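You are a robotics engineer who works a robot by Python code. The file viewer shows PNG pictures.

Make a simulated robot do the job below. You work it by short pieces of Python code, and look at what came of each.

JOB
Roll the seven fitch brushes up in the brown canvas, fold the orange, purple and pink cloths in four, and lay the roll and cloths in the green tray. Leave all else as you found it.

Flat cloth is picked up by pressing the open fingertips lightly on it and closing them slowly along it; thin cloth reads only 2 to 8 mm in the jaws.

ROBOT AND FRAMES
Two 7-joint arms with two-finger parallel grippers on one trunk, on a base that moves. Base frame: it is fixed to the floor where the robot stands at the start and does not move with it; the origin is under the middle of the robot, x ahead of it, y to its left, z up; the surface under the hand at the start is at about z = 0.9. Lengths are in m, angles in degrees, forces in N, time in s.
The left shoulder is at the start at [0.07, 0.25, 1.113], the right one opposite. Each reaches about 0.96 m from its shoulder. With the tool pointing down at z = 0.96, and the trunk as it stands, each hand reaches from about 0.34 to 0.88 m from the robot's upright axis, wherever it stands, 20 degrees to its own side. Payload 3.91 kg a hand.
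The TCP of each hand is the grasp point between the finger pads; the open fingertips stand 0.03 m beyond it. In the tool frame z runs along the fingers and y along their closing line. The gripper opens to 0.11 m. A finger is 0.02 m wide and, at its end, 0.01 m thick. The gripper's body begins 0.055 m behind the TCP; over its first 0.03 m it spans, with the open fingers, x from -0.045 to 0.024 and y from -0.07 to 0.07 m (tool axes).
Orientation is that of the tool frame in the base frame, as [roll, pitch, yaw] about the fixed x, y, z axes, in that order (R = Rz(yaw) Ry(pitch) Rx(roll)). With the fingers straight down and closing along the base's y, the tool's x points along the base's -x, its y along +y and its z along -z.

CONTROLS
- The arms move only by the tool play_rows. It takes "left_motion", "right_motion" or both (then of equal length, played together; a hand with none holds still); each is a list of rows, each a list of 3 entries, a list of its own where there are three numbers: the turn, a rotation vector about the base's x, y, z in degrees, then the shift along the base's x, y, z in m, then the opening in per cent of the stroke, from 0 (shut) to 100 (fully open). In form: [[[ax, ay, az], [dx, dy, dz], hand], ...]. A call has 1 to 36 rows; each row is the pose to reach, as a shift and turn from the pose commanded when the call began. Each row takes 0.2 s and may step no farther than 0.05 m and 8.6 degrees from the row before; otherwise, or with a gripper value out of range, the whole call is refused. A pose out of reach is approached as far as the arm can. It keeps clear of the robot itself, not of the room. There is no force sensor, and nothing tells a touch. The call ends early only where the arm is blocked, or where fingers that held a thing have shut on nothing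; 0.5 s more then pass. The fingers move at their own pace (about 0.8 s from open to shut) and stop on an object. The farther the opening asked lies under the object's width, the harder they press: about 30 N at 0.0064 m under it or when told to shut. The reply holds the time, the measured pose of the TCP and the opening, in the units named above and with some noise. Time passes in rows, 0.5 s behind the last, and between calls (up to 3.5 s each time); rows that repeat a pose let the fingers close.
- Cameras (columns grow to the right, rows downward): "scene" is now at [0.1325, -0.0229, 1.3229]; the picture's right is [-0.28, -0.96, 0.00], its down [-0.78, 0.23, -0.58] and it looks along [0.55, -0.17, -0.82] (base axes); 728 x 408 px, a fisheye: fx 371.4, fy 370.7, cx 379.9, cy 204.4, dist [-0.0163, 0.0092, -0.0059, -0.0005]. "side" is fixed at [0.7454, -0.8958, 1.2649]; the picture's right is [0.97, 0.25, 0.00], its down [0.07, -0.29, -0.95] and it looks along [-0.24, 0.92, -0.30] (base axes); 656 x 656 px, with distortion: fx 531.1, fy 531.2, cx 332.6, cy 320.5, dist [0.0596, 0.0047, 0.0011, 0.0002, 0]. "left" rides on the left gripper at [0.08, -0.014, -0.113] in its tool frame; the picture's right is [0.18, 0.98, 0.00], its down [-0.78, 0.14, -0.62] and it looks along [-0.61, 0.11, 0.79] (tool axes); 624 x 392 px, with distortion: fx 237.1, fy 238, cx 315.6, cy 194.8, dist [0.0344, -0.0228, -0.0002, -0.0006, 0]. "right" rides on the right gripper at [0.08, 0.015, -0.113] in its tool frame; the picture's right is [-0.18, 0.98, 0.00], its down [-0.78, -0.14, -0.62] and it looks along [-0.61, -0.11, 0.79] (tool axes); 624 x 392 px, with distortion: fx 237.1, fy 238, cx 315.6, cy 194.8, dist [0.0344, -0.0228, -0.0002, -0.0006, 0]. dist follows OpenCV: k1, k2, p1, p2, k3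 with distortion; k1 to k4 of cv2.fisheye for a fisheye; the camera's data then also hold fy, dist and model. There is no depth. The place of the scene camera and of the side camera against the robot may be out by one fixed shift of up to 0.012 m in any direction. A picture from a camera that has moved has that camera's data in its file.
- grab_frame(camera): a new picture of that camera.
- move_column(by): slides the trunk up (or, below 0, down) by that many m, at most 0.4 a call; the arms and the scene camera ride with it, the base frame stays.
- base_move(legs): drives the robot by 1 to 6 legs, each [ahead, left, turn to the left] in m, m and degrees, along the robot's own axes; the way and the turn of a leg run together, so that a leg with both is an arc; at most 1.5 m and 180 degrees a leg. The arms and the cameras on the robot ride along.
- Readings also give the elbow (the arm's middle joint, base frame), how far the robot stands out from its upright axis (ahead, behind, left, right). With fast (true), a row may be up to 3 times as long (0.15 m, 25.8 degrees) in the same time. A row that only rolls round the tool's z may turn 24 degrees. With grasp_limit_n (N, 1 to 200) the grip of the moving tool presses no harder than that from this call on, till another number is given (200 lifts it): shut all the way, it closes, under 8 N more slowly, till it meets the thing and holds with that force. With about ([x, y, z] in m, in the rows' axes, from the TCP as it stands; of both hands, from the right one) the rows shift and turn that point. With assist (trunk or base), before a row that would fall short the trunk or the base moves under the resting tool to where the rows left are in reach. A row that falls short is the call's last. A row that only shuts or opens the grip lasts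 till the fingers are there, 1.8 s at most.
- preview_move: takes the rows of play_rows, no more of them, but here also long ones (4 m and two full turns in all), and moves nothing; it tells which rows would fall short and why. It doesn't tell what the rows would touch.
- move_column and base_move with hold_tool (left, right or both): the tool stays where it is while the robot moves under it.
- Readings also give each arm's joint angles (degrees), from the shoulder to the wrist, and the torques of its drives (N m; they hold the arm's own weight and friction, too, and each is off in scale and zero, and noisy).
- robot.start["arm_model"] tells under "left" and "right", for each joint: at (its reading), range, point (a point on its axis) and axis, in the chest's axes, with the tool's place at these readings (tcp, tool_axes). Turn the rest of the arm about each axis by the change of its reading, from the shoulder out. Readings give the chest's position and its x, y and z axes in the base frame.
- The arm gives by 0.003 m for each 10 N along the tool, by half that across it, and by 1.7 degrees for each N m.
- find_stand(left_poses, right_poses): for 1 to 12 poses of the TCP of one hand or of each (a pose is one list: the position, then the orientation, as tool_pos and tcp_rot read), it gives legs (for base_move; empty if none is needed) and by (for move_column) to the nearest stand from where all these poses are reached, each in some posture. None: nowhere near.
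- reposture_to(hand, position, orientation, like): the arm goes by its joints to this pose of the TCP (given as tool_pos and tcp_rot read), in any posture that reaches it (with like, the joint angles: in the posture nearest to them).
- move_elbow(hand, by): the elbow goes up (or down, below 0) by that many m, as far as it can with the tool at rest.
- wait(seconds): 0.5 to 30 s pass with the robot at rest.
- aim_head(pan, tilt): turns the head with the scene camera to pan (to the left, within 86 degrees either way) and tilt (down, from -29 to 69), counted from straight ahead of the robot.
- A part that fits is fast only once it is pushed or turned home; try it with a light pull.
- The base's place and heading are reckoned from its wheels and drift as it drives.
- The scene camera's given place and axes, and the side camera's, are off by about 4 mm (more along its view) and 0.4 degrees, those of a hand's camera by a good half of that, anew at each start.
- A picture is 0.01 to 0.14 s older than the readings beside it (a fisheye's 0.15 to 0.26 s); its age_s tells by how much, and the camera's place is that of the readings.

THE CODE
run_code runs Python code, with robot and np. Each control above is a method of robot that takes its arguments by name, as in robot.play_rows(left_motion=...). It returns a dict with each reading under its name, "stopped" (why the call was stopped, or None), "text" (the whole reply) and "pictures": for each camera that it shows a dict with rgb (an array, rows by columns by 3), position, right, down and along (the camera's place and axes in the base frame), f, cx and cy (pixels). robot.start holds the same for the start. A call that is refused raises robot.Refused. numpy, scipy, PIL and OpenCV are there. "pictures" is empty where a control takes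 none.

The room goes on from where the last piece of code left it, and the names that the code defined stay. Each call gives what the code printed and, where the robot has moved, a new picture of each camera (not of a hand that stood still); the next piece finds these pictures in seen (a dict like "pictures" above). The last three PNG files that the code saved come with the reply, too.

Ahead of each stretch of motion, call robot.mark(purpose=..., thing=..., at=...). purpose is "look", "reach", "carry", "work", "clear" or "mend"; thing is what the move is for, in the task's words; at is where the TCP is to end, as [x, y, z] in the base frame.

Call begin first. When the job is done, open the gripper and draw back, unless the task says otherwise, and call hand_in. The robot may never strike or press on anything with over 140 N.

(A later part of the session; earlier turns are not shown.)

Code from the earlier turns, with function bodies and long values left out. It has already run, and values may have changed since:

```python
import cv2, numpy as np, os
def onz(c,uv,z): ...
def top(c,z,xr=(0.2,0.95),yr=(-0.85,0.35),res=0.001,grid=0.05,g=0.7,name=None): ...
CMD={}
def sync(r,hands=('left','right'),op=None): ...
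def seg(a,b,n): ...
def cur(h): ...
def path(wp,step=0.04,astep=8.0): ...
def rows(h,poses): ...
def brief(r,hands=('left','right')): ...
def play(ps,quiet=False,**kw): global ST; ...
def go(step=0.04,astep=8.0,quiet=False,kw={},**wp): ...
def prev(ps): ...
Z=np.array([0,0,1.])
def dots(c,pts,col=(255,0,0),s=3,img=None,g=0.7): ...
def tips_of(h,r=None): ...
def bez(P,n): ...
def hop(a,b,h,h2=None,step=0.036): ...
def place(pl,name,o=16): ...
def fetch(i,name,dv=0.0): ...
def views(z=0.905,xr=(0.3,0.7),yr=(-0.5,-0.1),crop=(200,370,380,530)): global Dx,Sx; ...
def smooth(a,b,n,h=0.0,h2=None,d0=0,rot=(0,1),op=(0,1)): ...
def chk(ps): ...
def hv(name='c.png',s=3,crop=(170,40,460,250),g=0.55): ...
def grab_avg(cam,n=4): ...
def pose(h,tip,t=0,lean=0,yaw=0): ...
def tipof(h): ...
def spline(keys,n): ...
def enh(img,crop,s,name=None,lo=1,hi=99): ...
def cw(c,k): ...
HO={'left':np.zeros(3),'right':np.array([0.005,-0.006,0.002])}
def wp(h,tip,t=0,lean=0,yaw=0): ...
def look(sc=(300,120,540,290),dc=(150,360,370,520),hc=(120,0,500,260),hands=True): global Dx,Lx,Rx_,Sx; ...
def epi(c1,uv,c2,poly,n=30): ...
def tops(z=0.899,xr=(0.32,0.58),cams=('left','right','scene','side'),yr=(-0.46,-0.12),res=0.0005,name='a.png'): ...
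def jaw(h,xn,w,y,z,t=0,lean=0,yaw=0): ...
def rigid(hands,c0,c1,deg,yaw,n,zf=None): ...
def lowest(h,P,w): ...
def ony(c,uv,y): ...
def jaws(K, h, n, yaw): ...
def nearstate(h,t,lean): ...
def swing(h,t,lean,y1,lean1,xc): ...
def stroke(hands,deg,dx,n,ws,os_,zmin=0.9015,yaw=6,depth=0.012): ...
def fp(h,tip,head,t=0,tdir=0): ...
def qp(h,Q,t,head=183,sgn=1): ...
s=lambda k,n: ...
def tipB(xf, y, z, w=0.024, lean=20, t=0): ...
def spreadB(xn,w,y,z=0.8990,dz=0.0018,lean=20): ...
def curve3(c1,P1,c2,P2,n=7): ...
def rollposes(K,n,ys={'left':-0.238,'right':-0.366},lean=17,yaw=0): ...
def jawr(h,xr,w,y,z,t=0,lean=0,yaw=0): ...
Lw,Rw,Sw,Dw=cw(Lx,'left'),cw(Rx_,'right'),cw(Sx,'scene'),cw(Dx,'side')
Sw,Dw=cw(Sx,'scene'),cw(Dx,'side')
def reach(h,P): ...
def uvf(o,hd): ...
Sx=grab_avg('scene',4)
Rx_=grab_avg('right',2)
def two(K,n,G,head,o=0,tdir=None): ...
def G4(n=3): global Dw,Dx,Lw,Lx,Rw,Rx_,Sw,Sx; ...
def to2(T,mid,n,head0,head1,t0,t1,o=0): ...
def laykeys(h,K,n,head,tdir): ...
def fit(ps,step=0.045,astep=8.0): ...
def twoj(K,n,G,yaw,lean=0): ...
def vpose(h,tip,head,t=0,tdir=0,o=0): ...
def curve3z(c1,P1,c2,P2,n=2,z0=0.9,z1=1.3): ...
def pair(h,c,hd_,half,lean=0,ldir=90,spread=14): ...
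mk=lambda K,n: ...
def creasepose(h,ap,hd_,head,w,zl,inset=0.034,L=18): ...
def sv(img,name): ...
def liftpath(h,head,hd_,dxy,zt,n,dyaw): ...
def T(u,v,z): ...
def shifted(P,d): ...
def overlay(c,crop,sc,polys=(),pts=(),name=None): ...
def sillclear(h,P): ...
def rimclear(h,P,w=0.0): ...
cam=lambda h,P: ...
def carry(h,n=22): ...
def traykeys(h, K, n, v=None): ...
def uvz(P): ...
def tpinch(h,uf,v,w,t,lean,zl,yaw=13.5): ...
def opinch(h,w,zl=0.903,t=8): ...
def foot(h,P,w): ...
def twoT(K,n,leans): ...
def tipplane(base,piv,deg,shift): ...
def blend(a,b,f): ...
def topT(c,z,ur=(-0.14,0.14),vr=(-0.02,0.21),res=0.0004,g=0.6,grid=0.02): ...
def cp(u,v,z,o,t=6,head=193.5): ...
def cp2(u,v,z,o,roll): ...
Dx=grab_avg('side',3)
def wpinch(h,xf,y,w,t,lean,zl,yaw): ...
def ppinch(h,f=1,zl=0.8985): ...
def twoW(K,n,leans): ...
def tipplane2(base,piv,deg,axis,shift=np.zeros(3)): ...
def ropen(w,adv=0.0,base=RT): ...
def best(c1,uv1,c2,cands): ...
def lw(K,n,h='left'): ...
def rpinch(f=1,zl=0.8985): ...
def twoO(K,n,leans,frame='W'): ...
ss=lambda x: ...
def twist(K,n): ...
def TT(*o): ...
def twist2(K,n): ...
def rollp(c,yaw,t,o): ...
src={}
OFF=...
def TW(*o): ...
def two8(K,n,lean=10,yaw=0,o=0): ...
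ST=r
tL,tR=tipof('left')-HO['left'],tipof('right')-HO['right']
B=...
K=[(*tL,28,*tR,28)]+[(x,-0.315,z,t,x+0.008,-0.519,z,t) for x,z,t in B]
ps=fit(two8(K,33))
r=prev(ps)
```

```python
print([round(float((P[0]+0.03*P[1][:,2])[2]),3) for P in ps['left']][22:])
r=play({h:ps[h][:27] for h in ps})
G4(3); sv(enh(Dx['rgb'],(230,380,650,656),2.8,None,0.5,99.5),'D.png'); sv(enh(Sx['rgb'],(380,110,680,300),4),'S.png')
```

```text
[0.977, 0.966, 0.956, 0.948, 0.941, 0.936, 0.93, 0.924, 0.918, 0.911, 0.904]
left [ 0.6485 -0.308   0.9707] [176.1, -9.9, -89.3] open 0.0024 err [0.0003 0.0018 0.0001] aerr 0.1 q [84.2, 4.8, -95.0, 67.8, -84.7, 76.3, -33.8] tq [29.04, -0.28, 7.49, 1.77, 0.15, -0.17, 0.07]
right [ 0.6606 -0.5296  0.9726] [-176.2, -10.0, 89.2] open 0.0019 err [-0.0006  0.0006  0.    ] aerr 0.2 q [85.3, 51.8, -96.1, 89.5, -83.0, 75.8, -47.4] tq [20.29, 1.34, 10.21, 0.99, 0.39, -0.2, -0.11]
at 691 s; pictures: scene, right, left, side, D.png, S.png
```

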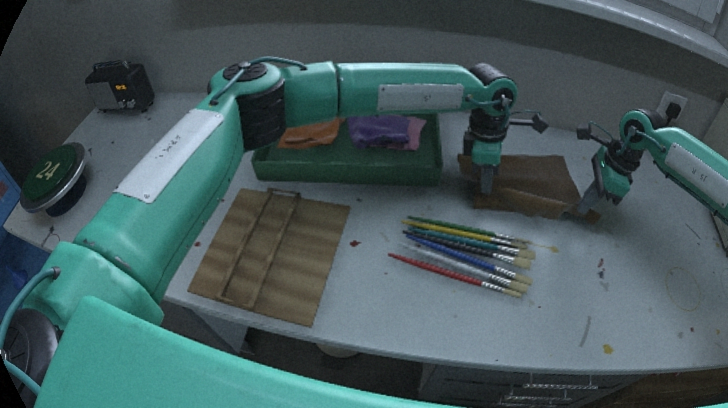

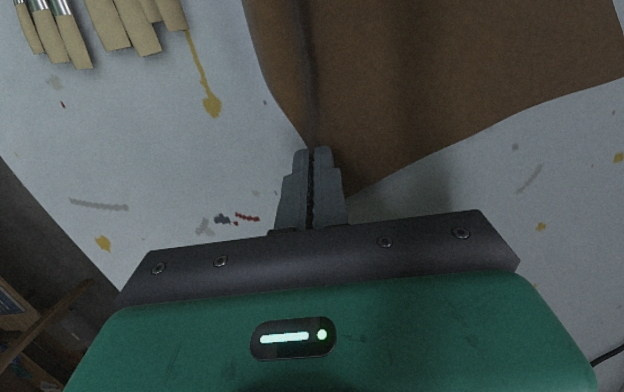

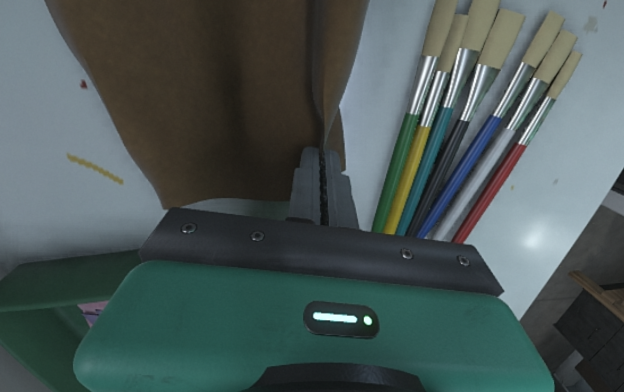

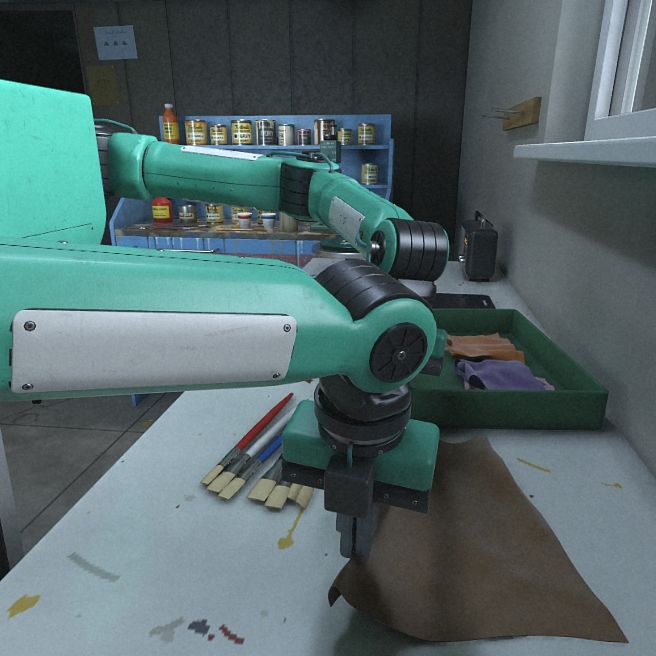

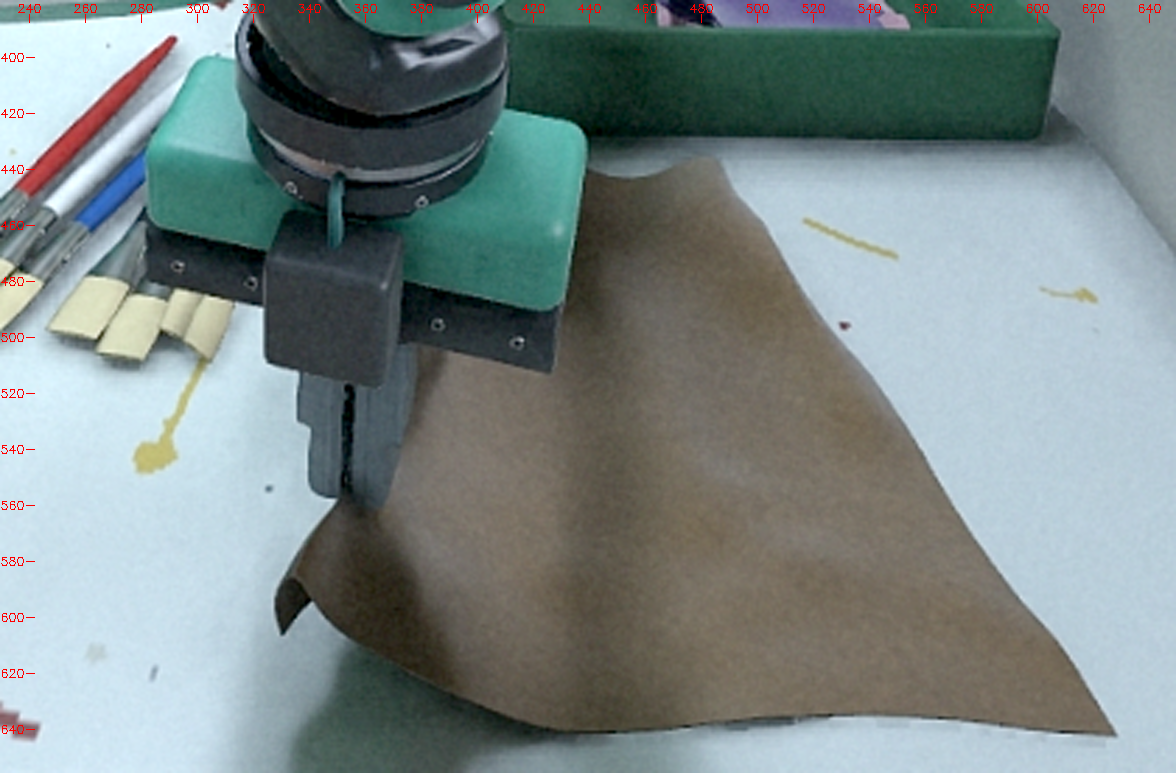

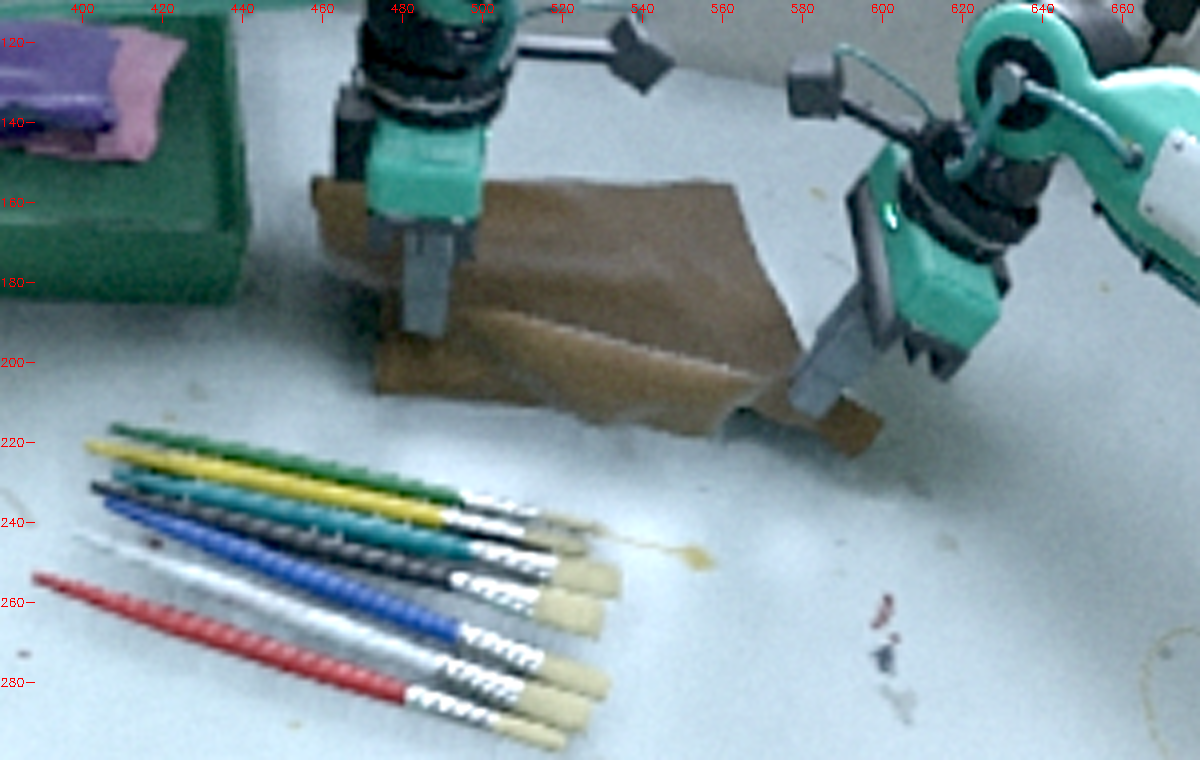

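```python
tL,tR=tipof('left')-HO['left'],tipof('right')-HO['right']; print(tL,tR)
K=[(*tL,-4,*tR,-4),(0.648,-0.315,0.928,-14,0.652,-0.519,0.928,-14),(0.650,-0.315,0.915,-20,0.650,-0.519,0.915,-20),(0.648,-0.315,0.907,-22,0.648,-0.519,0.907,-22)]
ps=two8(K,7); chk(ps); r=prev(ps)
if 'every row' in r['text']:
    r=play(ps)
    G4(3); sv(enh(Dx['rgb'],(230,380,650,656),2.8,None,0.5,99.5),'D.png'); sv(enh(Sx['rgb'],(380,110,680,300),4),'S.png')
```

```text
[ 0.6462 -0.315   0.9411] [ 0.6542 -0.519   0.9411]
left 7 max step 0.007 max turn 4.9
right 7 max step 0.006 max turn 4.9
every row is in reach
left [ 0.6592 -0.3075  0.9349] [157.8, -9.2, -86.2] open 0.0024 err [0.0001 0.0023 0.0005] aerr 0.1 q [79.0, -4.9, -92.8, 42.5, -74.3, 90.1, -47.7] tq [29.57, -0.7, 5.01, 1.85, 0.25, 0.2, 0.03]
right [ 0.6642 -0.529   0.9365] [-157.5, -9.2, 86.3] open 0.0019 err [0.0001 0.0012 0.0001] aerr 0.2 q [81.3, 43.3, -96.4, 72.4, -71.7, 88.6, -55.0] tq [22.18, 1.8, 9.01, 0.06, 0.47, 0.22, -0.1]
at 693 s; pictures: scene, right, left, side, D.png, S.png
```

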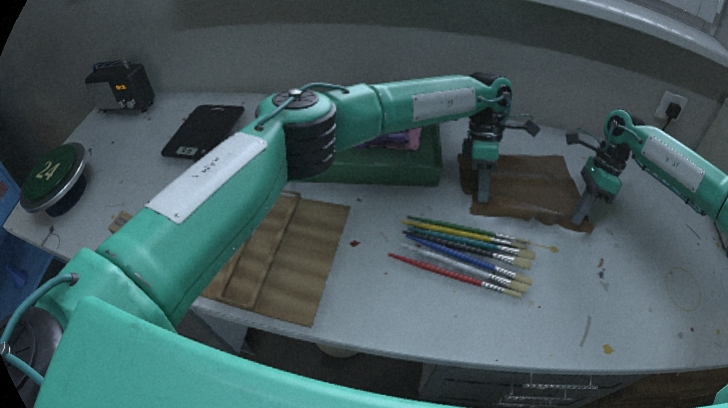

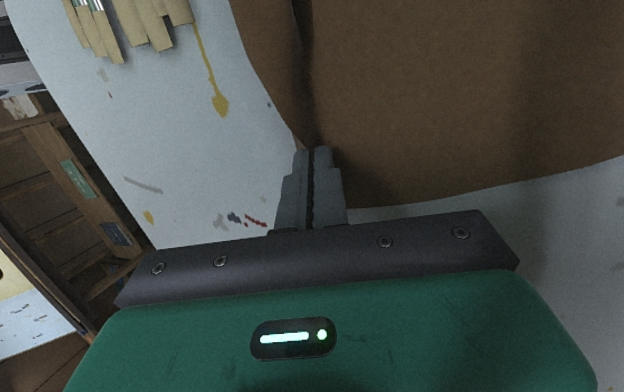

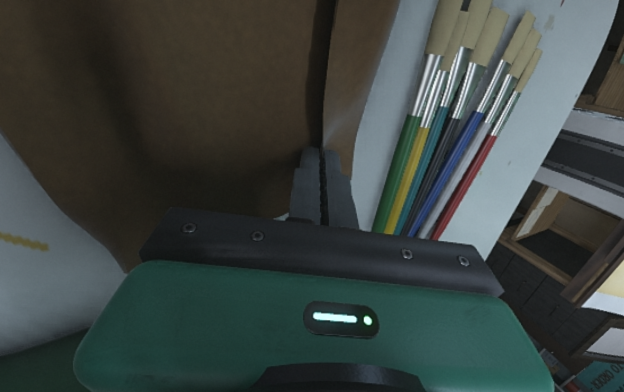

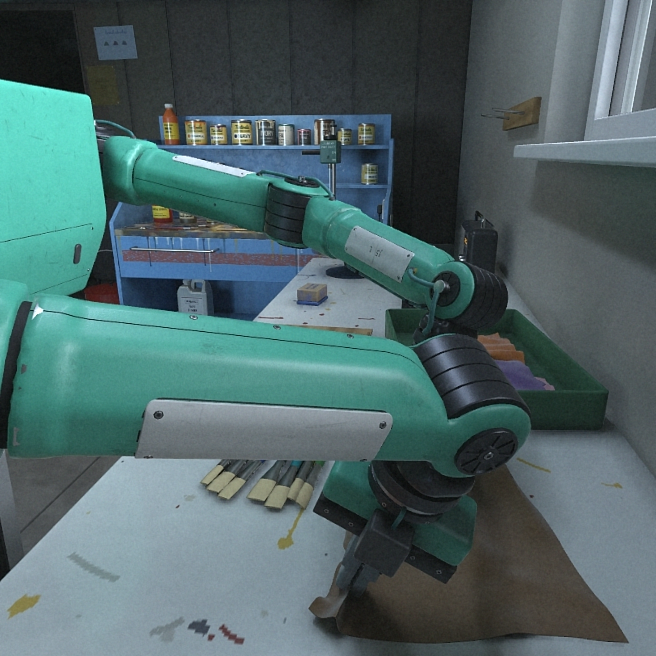

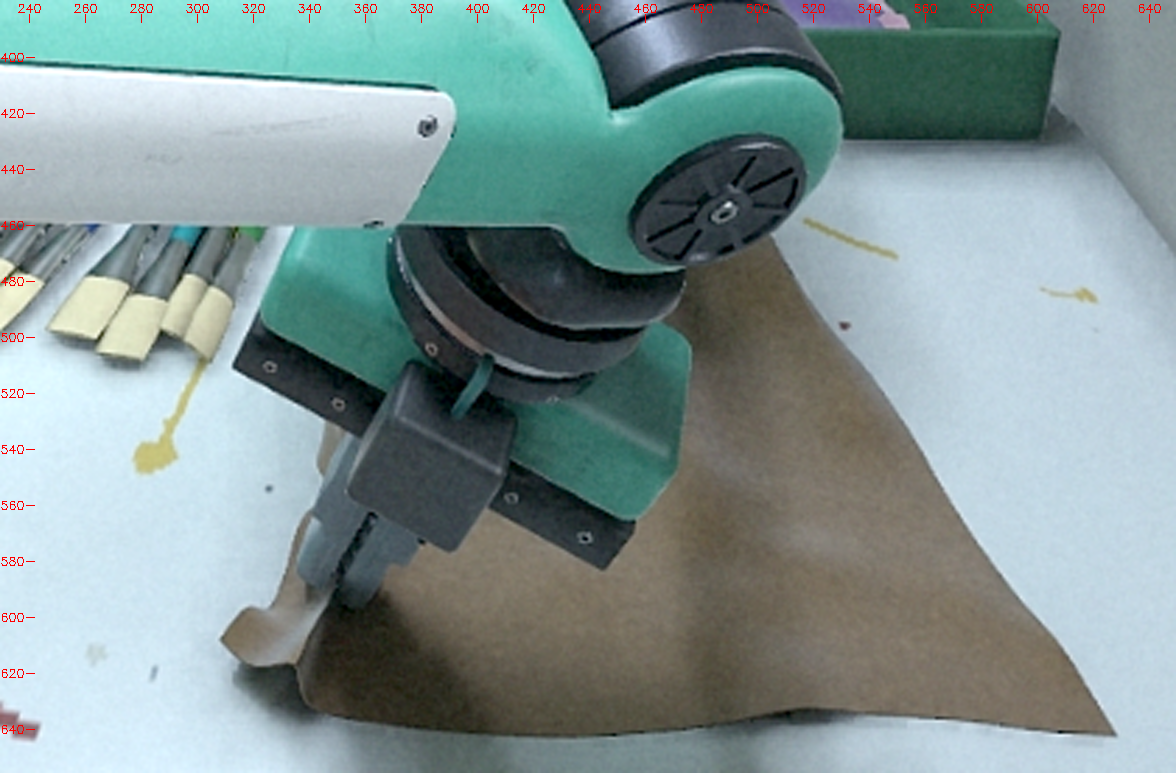

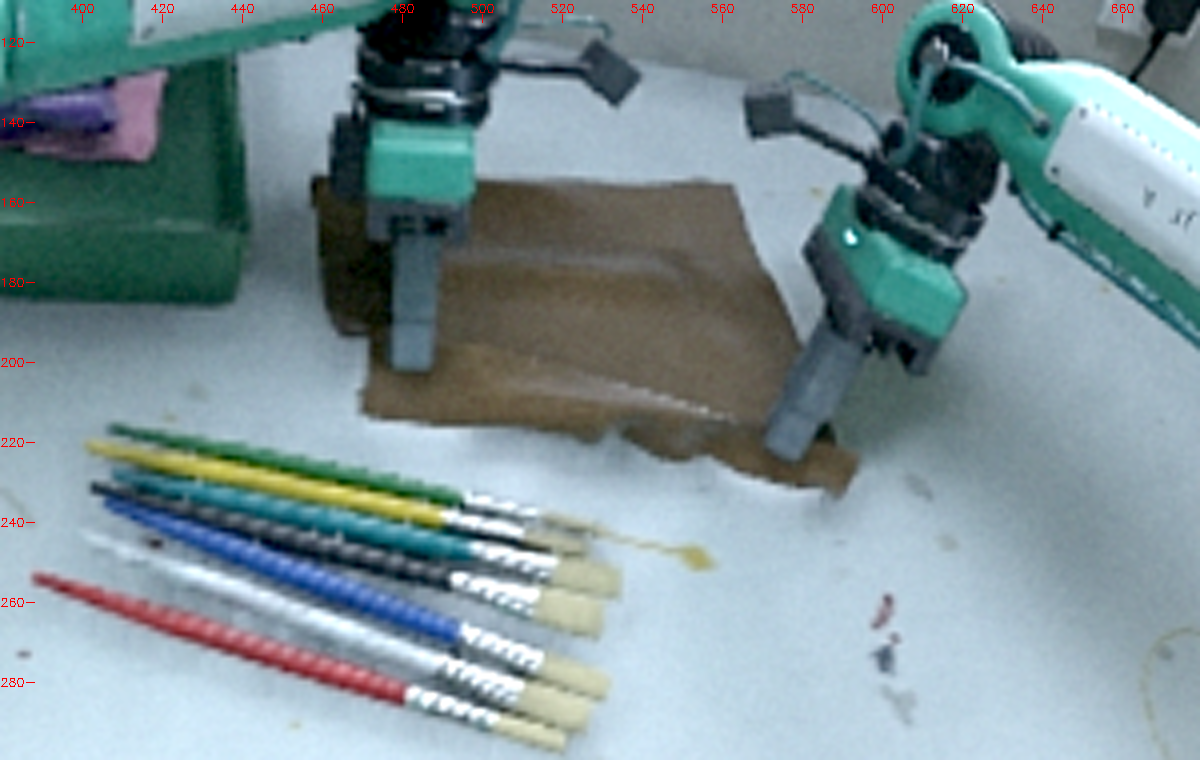

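```python
aL,aR=cur('left'),cur('right')
ps={'left':[],'right':[]}
for h,y in (('left',-0.315),('right',-0.519)):
    ps[h]+=[wp(h,(0.648,y,0.909),-21,10,0)+(14,),wp(h,(0.648,y,0.913),-19,10,0)+(28,),wp(h,(0.648,y,0.925),-16,10,0)+(34,),wp(h,(0.645,y,0.95),-11,10,0)+(34,)]
LPk=wp('left',(0.60,-0.10,1.04),0,12,6)+(34,); RV=wp('right',(0.56,-0.36,1.0),0,0,0)+(24,)
a,b=ps['left'][-1],ps['right'][-1]; N=11
for i in range(1,N+1):
    f=np.sin(i/N*np.pi/2); P=blend(a,LPk,ss(i/N)*0.7+0.3*f); ps['left'].append((P[0]+Z*0.04*np.sin(np.pi*min(1,i/N))*(1-i/N),P[1],P[2]))
    P=blend(b,RV,ss(i/N)); ps['right'].append((P[0]+Z*0.04*np.sin(np.pi*i/N)*(1-i/N),P[1],P[2]))
chk(ps); print([round(float(np.linalg.norm(cam('left',a_)-cam('right',b_))),3) for a_,b_ in zip(ps['left'],ps['right'])]); print([round(rimclear('left',P,0.04),3) for P in ps['left']])
r=prev(ps)
if 'every row' in r['text'] and min(rimclear('left',P,0.04) for P in ps['left'])>0.012:
    robot.mark(purpose='clear',thing='brown canvas',at=list(map(float,RV[0])))
    r=play(ps)
    G4(6); sv(enh(Dx['rgb'],(190,380,650,656),2.6,None,0.5,99.5),'D.png')
    tops(0.9,xr=(0.42,0.90),cams=('scene','side'),yr=(-0.62,-0.14),res=0.0006,name='a.png')
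    sv(top(Rw,0.903,res=0.0003,xr=(0.42,0.68),yr=(-0.46,-0.14),grid=0.02,g=0.6),'R.png')
```

```text
left 15 max step 0.030 max turn 5.0
right 15 max step 0.026 max turn 5.0
[0.096, 0.096, 0.096, 0.096, 0.105, 0.113, 0.119, 0.125, 0.13, 0.135, 0.14, 0.144, 0.147, 0.148, 0.149]
[0.052, 0.055, 0.061, 0.08, 0.079, 0.062, 0.048, 0.046, 0.056, 0.064, 0.07, 0.075, 0.079, 0.081, 0.082]
every row is in reach
left [ 0.5994 -0.092   1.0686] [179.9, -11.9, -83.8] open 0.0373 err [ 0.0001  0.0018 -0.0007] aerr 0.2 q [91.7, 37.3, -91.2, 96.3, -82.7, 79.5, -31.5] tq [25.05, 0.79, 8.48, 0.74, 0.1, -0.12, 0.02]
right [ 0.5653 -0.3644  1.0327] [-179.9, -0.2, 90.0] open 0.0278 err [0.0003 0.0016 0.0007] aerr 0.2 q [93.9, 37.1, -98.5, 107.4, -89.0, 82.9, -13.9] tq [20.59, 0.09, 9.78, -0.12, 0.15, -0.09, -0.03]
at 697 s; pictures: scene, right, left, side, D.png, a.png, R.png
```

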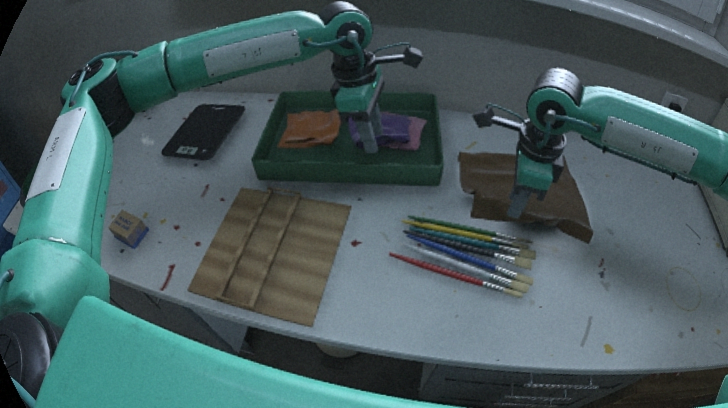

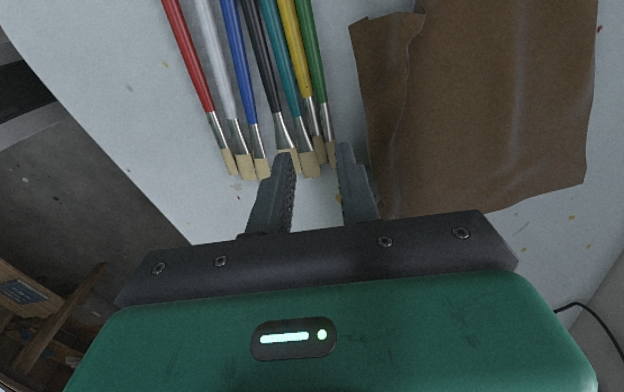

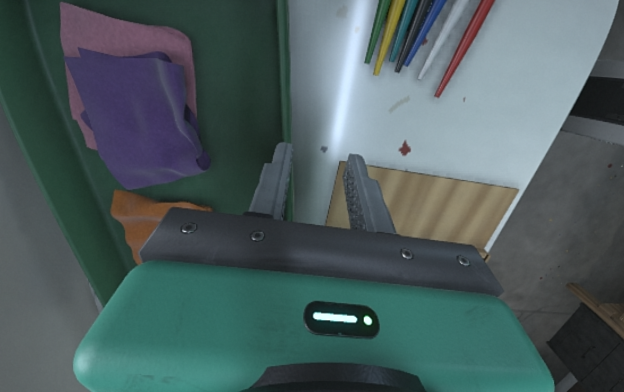

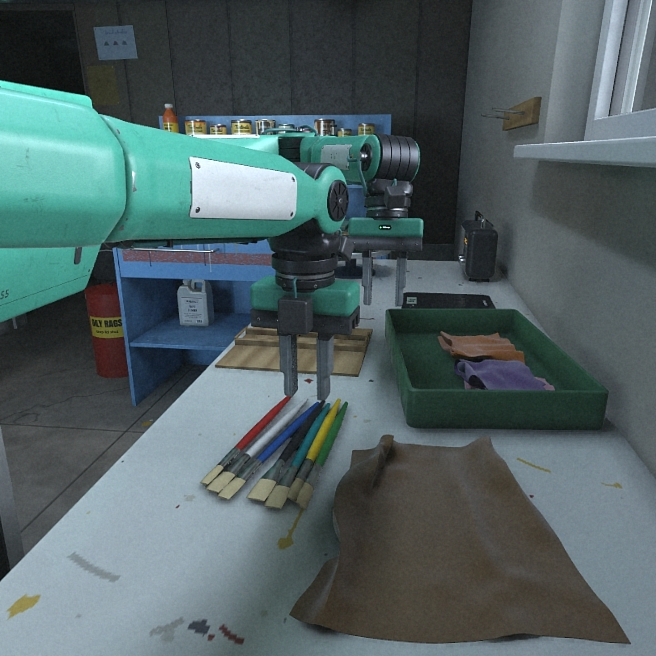

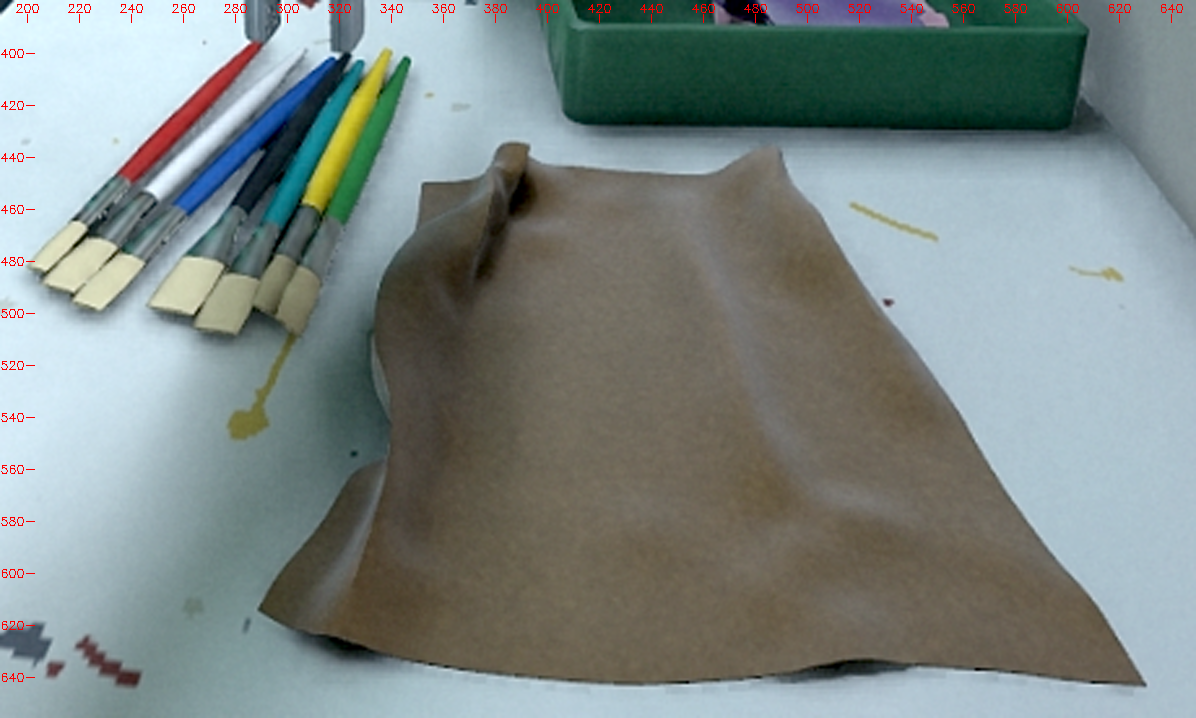

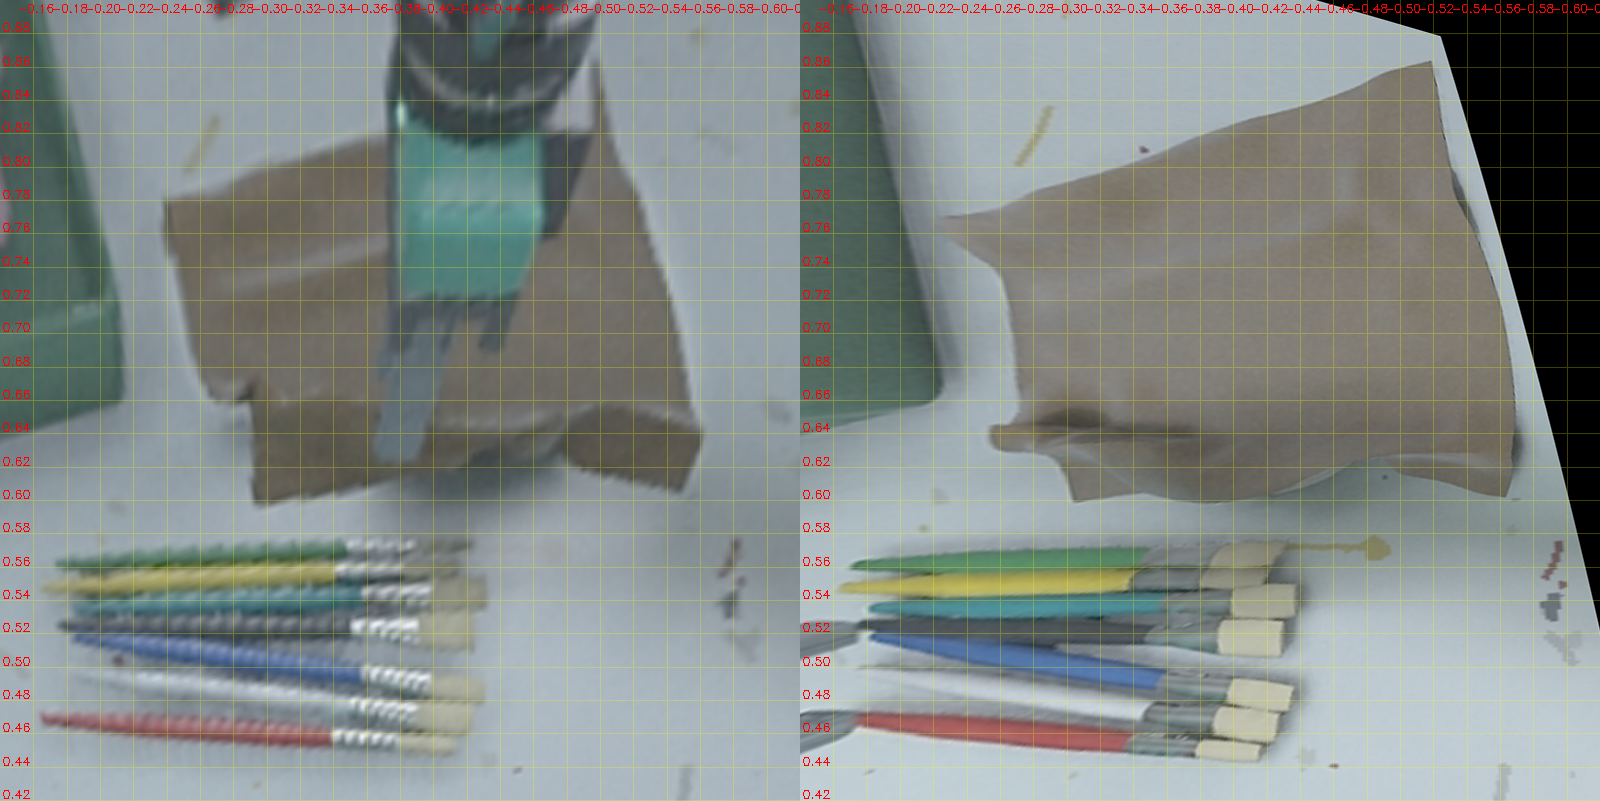

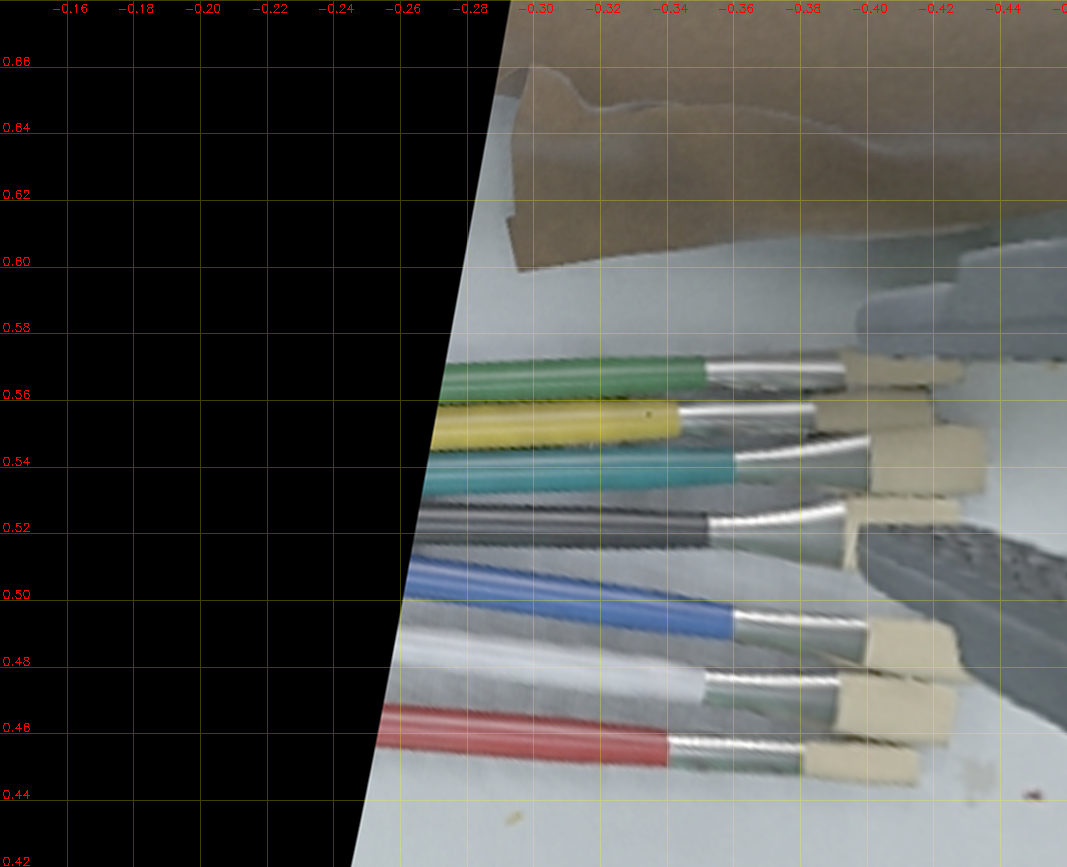

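```python
G4(1)
print(cur('left'),cur('right'))
print(len(src))
```

```text
(array([ 0.5993, -0.0938,  1.0693]), array([[ 0.1022, -0.9945,  0.0217],
       [-0.9728, -0.1045, -0.2068],
       [ 0.2079,  0.    , -0.9781]]), np.float64(34.0)) (array([ 0.565, -0.366,  1.032]), array([[ 0.,  1., -0.],
       [ 1., -0., -0.],
       [-0., -0., -1.]]), 24.0)
278
at 697 s; pictures: none, as the robot has not moved
```

```python
def show(name):
    import re
    for i in range(len(src)-1,-1,-1):
        s=src[i]
        m=re.search(r'^def '+name+r'\(.*?(?=^\S)',s+'\nX',re.S|re.M)
        if m:
            print('#',i); print(m.group(0)); return
    print('not found',name)
for n in ['G4','sync','cur','tipof','play','fit','prev','blend','smooth','spline','wp','wpinch','vpose','foot','lowest','rimclear','sillclear','cam','jaw','jawr','jaws','rollp','two8','top','tops','TW']:
    show(n)
sv(Sx['rgb'],'a.png'); sv(Rx_['rgb'],'b.png'); sv(Dx['rgb'],'c.png')
```

```text
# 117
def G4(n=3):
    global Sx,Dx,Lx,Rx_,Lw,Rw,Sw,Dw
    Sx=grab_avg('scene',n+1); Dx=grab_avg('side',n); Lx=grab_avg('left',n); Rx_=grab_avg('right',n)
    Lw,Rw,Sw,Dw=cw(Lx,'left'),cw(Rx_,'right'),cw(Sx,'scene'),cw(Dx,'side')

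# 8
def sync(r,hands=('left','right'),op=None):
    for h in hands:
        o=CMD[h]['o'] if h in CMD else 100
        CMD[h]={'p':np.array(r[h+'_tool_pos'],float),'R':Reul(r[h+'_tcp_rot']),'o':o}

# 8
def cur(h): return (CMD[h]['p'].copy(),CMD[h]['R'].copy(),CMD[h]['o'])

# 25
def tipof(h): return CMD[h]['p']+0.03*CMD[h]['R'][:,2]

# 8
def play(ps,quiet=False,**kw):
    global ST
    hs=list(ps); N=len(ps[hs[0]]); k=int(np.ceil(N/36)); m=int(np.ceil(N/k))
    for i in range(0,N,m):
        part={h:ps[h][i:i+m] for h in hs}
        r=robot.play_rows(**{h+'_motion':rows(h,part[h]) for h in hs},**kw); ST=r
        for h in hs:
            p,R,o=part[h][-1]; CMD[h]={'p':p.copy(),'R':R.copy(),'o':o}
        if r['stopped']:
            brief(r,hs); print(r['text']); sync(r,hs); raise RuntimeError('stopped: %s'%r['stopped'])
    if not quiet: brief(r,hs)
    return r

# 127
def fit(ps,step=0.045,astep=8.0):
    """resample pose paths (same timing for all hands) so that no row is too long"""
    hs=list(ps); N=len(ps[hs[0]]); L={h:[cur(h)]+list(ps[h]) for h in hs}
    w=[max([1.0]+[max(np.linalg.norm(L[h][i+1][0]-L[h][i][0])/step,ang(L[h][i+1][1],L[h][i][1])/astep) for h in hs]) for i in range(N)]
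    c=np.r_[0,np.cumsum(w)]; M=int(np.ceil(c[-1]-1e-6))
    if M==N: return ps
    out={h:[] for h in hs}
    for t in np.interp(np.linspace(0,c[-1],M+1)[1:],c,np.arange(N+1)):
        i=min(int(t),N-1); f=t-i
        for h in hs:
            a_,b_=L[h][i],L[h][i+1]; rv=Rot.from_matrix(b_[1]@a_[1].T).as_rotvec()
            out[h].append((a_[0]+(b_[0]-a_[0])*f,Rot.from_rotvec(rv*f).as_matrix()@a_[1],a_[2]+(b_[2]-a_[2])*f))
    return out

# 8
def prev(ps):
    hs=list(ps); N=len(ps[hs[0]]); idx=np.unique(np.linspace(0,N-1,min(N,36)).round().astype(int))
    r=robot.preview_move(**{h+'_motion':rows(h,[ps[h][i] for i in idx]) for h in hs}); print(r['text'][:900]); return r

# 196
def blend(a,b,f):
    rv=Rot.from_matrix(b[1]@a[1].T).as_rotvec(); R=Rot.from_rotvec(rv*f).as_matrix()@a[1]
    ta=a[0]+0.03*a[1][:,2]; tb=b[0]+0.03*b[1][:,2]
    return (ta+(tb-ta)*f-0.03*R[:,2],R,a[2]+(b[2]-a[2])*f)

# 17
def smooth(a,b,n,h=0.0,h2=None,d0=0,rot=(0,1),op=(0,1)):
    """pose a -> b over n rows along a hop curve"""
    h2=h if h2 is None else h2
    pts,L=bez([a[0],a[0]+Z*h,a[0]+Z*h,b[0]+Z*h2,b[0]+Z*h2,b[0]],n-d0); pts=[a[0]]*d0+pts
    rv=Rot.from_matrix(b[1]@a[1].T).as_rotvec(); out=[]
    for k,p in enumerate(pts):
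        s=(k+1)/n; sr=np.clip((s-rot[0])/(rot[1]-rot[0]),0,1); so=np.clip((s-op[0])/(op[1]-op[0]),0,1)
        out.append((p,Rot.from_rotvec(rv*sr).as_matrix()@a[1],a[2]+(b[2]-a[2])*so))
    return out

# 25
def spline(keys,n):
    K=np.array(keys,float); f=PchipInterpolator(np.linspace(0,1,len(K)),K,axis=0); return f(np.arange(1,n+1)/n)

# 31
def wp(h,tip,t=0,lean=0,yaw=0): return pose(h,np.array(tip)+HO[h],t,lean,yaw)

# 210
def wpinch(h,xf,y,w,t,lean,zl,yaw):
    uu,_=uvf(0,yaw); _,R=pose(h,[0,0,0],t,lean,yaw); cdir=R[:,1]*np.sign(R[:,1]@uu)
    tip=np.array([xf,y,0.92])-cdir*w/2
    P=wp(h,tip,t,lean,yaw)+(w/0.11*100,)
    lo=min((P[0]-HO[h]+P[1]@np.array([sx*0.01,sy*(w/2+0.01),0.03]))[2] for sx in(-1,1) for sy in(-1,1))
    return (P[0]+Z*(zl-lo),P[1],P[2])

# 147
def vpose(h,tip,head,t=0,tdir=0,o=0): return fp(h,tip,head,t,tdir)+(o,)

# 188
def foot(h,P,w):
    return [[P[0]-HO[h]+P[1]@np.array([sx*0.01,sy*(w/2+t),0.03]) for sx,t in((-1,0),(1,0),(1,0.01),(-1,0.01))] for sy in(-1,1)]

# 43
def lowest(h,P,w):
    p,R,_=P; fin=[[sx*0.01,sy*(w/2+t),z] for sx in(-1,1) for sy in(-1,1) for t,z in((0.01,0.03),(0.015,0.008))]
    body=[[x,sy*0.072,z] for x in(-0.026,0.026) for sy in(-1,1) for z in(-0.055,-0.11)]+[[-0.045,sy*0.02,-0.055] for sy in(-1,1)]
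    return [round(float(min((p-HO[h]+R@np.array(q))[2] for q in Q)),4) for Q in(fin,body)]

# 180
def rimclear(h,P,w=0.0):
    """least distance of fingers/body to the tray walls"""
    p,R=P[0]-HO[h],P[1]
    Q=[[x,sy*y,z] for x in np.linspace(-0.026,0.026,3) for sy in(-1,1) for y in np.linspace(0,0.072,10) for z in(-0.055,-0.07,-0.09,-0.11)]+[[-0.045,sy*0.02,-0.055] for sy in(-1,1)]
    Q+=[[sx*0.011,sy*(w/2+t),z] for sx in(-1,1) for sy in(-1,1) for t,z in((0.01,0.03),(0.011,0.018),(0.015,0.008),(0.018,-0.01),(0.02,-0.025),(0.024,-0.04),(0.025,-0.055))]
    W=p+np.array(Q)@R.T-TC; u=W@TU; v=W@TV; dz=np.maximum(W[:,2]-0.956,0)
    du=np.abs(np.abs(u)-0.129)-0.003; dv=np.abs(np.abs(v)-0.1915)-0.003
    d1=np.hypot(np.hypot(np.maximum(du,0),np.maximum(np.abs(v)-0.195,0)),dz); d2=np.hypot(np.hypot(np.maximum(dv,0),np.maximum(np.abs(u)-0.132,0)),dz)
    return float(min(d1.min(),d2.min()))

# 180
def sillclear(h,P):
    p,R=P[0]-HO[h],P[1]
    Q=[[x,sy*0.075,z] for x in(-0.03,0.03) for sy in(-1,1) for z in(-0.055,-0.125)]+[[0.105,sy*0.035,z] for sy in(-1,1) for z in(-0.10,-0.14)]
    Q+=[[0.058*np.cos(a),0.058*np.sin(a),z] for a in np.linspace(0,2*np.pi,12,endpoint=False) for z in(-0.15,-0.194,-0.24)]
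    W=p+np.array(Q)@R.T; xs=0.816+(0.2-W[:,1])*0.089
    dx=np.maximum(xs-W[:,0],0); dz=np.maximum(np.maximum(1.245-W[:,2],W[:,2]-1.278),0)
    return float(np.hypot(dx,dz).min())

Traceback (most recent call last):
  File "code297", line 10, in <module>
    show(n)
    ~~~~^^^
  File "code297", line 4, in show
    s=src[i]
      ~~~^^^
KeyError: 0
at 697 s; pictures: none, as the robot has not moved
```

```python
def show(name):
    import re
    for i in sorted(src,reverse=True):
        s=src[i]
        m=re.search(r'^def '+name+r'\(.*?(?=^\S)',s+'\nX',re.S|re.M)
        if m:
            print('#',i); print(m.group(0)); return
    print('not found',name)
for n in ['pose','fp','cam','jaw','jawr','jaws','rollp','two8','top','tops','TW','uvf','overlay','enh']:
    show(n)
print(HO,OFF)
sv(Sx['rgb'],'a.png'); sv(Rx_['rgb'],'b.png'); sv(Dx['rgb'],'c.png')
```

```text
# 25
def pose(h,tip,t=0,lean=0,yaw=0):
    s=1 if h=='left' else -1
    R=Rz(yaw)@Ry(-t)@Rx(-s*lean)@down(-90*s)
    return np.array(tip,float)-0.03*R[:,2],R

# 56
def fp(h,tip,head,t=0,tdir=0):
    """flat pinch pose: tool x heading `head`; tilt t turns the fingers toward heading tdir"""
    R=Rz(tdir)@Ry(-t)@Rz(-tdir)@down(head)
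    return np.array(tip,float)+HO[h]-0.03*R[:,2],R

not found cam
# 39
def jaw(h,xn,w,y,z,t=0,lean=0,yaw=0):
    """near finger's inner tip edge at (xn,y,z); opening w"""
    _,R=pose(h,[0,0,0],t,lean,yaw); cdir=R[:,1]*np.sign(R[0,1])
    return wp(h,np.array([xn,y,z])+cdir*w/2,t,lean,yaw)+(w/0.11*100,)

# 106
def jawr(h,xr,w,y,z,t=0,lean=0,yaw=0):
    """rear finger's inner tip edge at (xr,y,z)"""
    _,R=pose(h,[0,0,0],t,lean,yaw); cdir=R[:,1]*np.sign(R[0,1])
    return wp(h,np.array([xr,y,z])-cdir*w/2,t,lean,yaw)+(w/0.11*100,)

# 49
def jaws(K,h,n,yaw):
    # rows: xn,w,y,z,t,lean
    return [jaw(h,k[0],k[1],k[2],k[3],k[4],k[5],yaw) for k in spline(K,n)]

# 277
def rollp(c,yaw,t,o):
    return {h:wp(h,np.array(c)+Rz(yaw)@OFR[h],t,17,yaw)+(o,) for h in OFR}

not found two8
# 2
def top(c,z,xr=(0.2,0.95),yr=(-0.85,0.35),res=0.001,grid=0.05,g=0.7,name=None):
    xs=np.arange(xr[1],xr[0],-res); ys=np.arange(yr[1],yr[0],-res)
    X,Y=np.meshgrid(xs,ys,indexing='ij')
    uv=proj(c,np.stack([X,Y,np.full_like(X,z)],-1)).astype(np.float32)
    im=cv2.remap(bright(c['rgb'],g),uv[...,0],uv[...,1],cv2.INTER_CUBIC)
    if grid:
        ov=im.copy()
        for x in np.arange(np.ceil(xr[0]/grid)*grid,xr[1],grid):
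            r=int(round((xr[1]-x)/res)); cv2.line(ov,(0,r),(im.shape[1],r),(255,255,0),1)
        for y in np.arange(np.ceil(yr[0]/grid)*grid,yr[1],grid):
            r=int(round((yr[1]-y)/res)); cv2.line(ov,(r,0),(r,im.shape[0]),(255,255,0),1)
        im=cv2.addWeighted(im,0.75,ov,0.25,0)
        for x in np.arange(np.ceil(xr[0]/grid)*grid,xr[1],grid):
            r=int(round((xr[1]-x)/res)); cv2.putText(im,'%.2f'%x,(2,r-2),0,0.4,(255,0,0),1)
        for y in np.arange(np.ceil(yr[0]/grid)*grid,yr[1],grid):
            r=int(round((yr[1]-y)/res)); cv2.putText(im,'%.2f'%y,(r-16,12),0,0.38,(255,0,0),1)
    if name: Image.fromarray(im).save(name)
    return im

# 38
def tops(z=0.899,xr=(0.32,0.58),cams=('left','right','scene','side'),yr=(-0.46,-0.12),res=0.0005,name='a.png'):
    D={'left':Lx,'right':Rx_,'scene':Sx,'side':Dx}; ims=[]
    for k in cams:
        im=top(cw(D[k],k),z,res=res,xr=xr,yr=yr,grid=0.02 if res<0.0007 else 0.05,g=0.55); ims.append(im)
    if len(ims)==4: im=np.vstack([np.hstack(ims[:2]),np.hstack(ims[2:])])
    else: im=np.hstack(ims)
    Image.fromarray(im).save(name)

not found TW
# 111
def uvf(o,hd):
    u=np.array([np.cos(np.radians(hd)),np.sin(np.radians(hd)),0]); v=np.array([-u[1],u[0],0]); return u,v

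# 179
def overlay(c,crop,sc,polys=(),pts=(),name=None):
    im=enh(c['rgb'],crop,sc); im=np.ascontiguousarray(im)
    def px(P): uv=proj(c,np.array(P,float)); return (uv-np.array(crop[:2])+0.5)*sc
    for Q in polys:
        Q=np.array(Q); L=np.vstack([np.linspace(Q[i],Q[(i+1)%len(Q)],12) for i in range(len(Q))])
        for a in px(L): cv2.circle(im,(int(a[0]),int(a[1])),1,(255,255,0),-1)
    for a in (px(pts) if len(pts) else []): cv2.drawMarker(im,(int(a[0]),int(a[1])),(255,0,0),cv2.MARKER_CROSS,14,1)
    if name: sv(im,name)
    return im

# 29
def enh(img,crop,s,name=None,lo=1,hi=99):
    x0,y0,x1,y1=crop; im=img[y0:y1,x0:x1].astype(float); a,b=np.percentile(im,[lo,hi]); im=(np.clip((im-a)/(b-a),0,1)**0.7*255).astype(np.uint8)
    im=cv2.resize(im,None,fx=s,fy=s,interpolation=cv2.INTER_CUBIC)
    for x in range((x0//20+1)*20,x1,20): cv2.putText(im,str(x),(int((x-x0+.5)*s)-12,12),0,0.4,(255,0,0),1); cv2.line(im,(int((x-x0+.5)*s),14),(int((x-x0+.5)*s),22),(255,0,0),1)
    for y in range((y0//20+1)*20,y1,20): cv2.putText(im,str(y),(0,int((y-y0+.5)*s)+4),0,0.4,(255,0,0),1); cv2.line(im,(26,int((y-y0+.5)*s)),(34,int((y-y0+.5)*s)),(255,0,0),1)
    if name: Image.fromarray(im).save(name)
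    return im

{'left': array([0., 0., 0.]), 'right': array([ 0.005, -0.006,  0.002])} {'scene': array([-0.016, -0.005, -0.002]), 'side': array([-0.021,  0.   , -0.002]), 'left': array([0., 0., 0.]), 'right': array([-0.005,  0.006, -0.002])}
at 697 s; pictures: a.png, b.png, c.png
```

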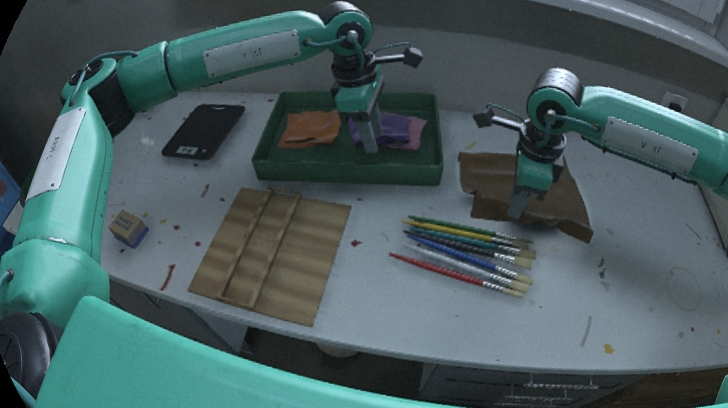

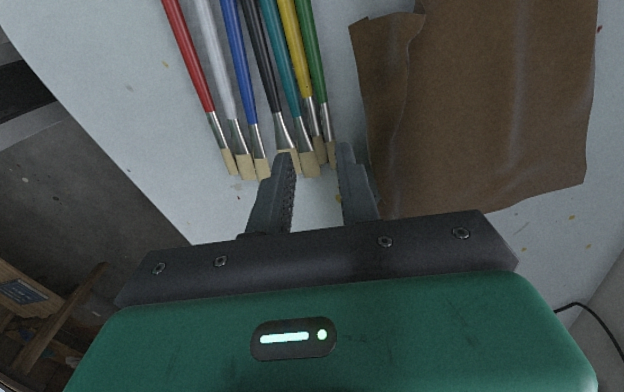

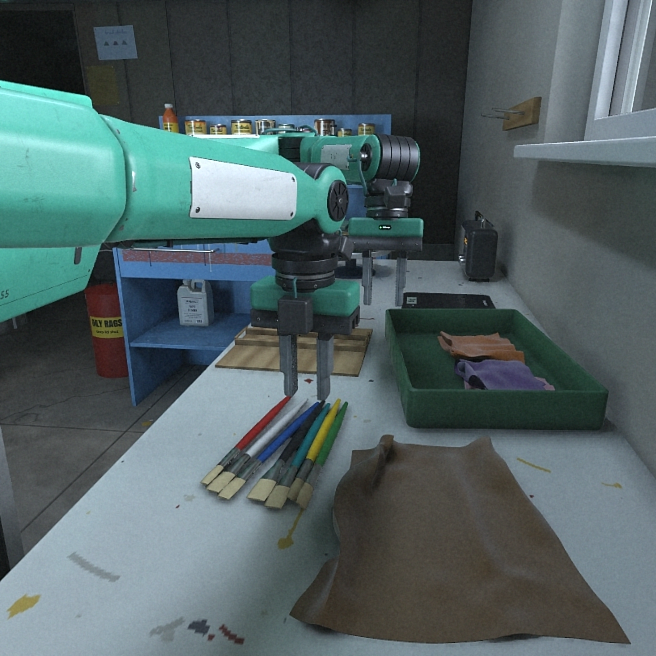

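```python
G4(3)
tops(z=0.902,xr=(0.40,0.90),yr=(-0.62,-0.12),res=0.0008,name='a.png')
tops(z=0.903,xr=(0.42,0.68),yr=(-0.48,-0.14),cams=('right','scene'),res=0.0004,name='b.png')
enh(Dx['rgb'],(180,380,656,656),2,'c.png')
print(ST['text'][:1500])
```

```text
time_s: 697.2
left_tool_pos: [0.5994, -0.092, 1.0686]
left_tcp_rot: [179.9, -11.9, -83.8]
left_opening: 0.0373
left_joint angles: [91.7, 37.3, -91.2, 96.3, -82.7, 79.5, -31.5]
left_joint torques: [25.05, 0.79, 8.48, 0.74, 0.1, -0.12, 0.02]
left_elbow: [0.3511, 0.2291, 1.259]
right_tool_pos: [0.5653, -0.3644, 1.0327]
right_tcp_rot: [-179.9, -0.2, 90.0]
right_opening: 0.0278
right_joint angles: [93.9, 37.1, -98.5, 107.4, -89.0, 82.9, -13.9]
right_joint torques: [20.59, 0.09, 9.78, -0.12, 0.15, -0.09, -0.03]
right_elbow: [0.4519, -0.7168, 1.269]
left joints allow a turn about the tool's z of: [140.0, -200.0]
right joints allow a turn about the tool's z of: [180.0, -150.0]
trunk travel left (down, up): [-0.686, 0.254]
robot x, y, heading: [-0.0002, -0.2868, 6.1]
stands out: [0.67, 0.29, 0.55, 0.55]
chest position: [0.009, -0.2865, 1.2495]
chest axes: [[0.9943, 0.1061, -0.0044], [-0.1061, 0.9944, 0.0], [0.0044, 0.0005, 1.0]]
head pan, tilt: [11.9, 49.9]
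at 697 s; pictures: a.png, b.png, c.png
```

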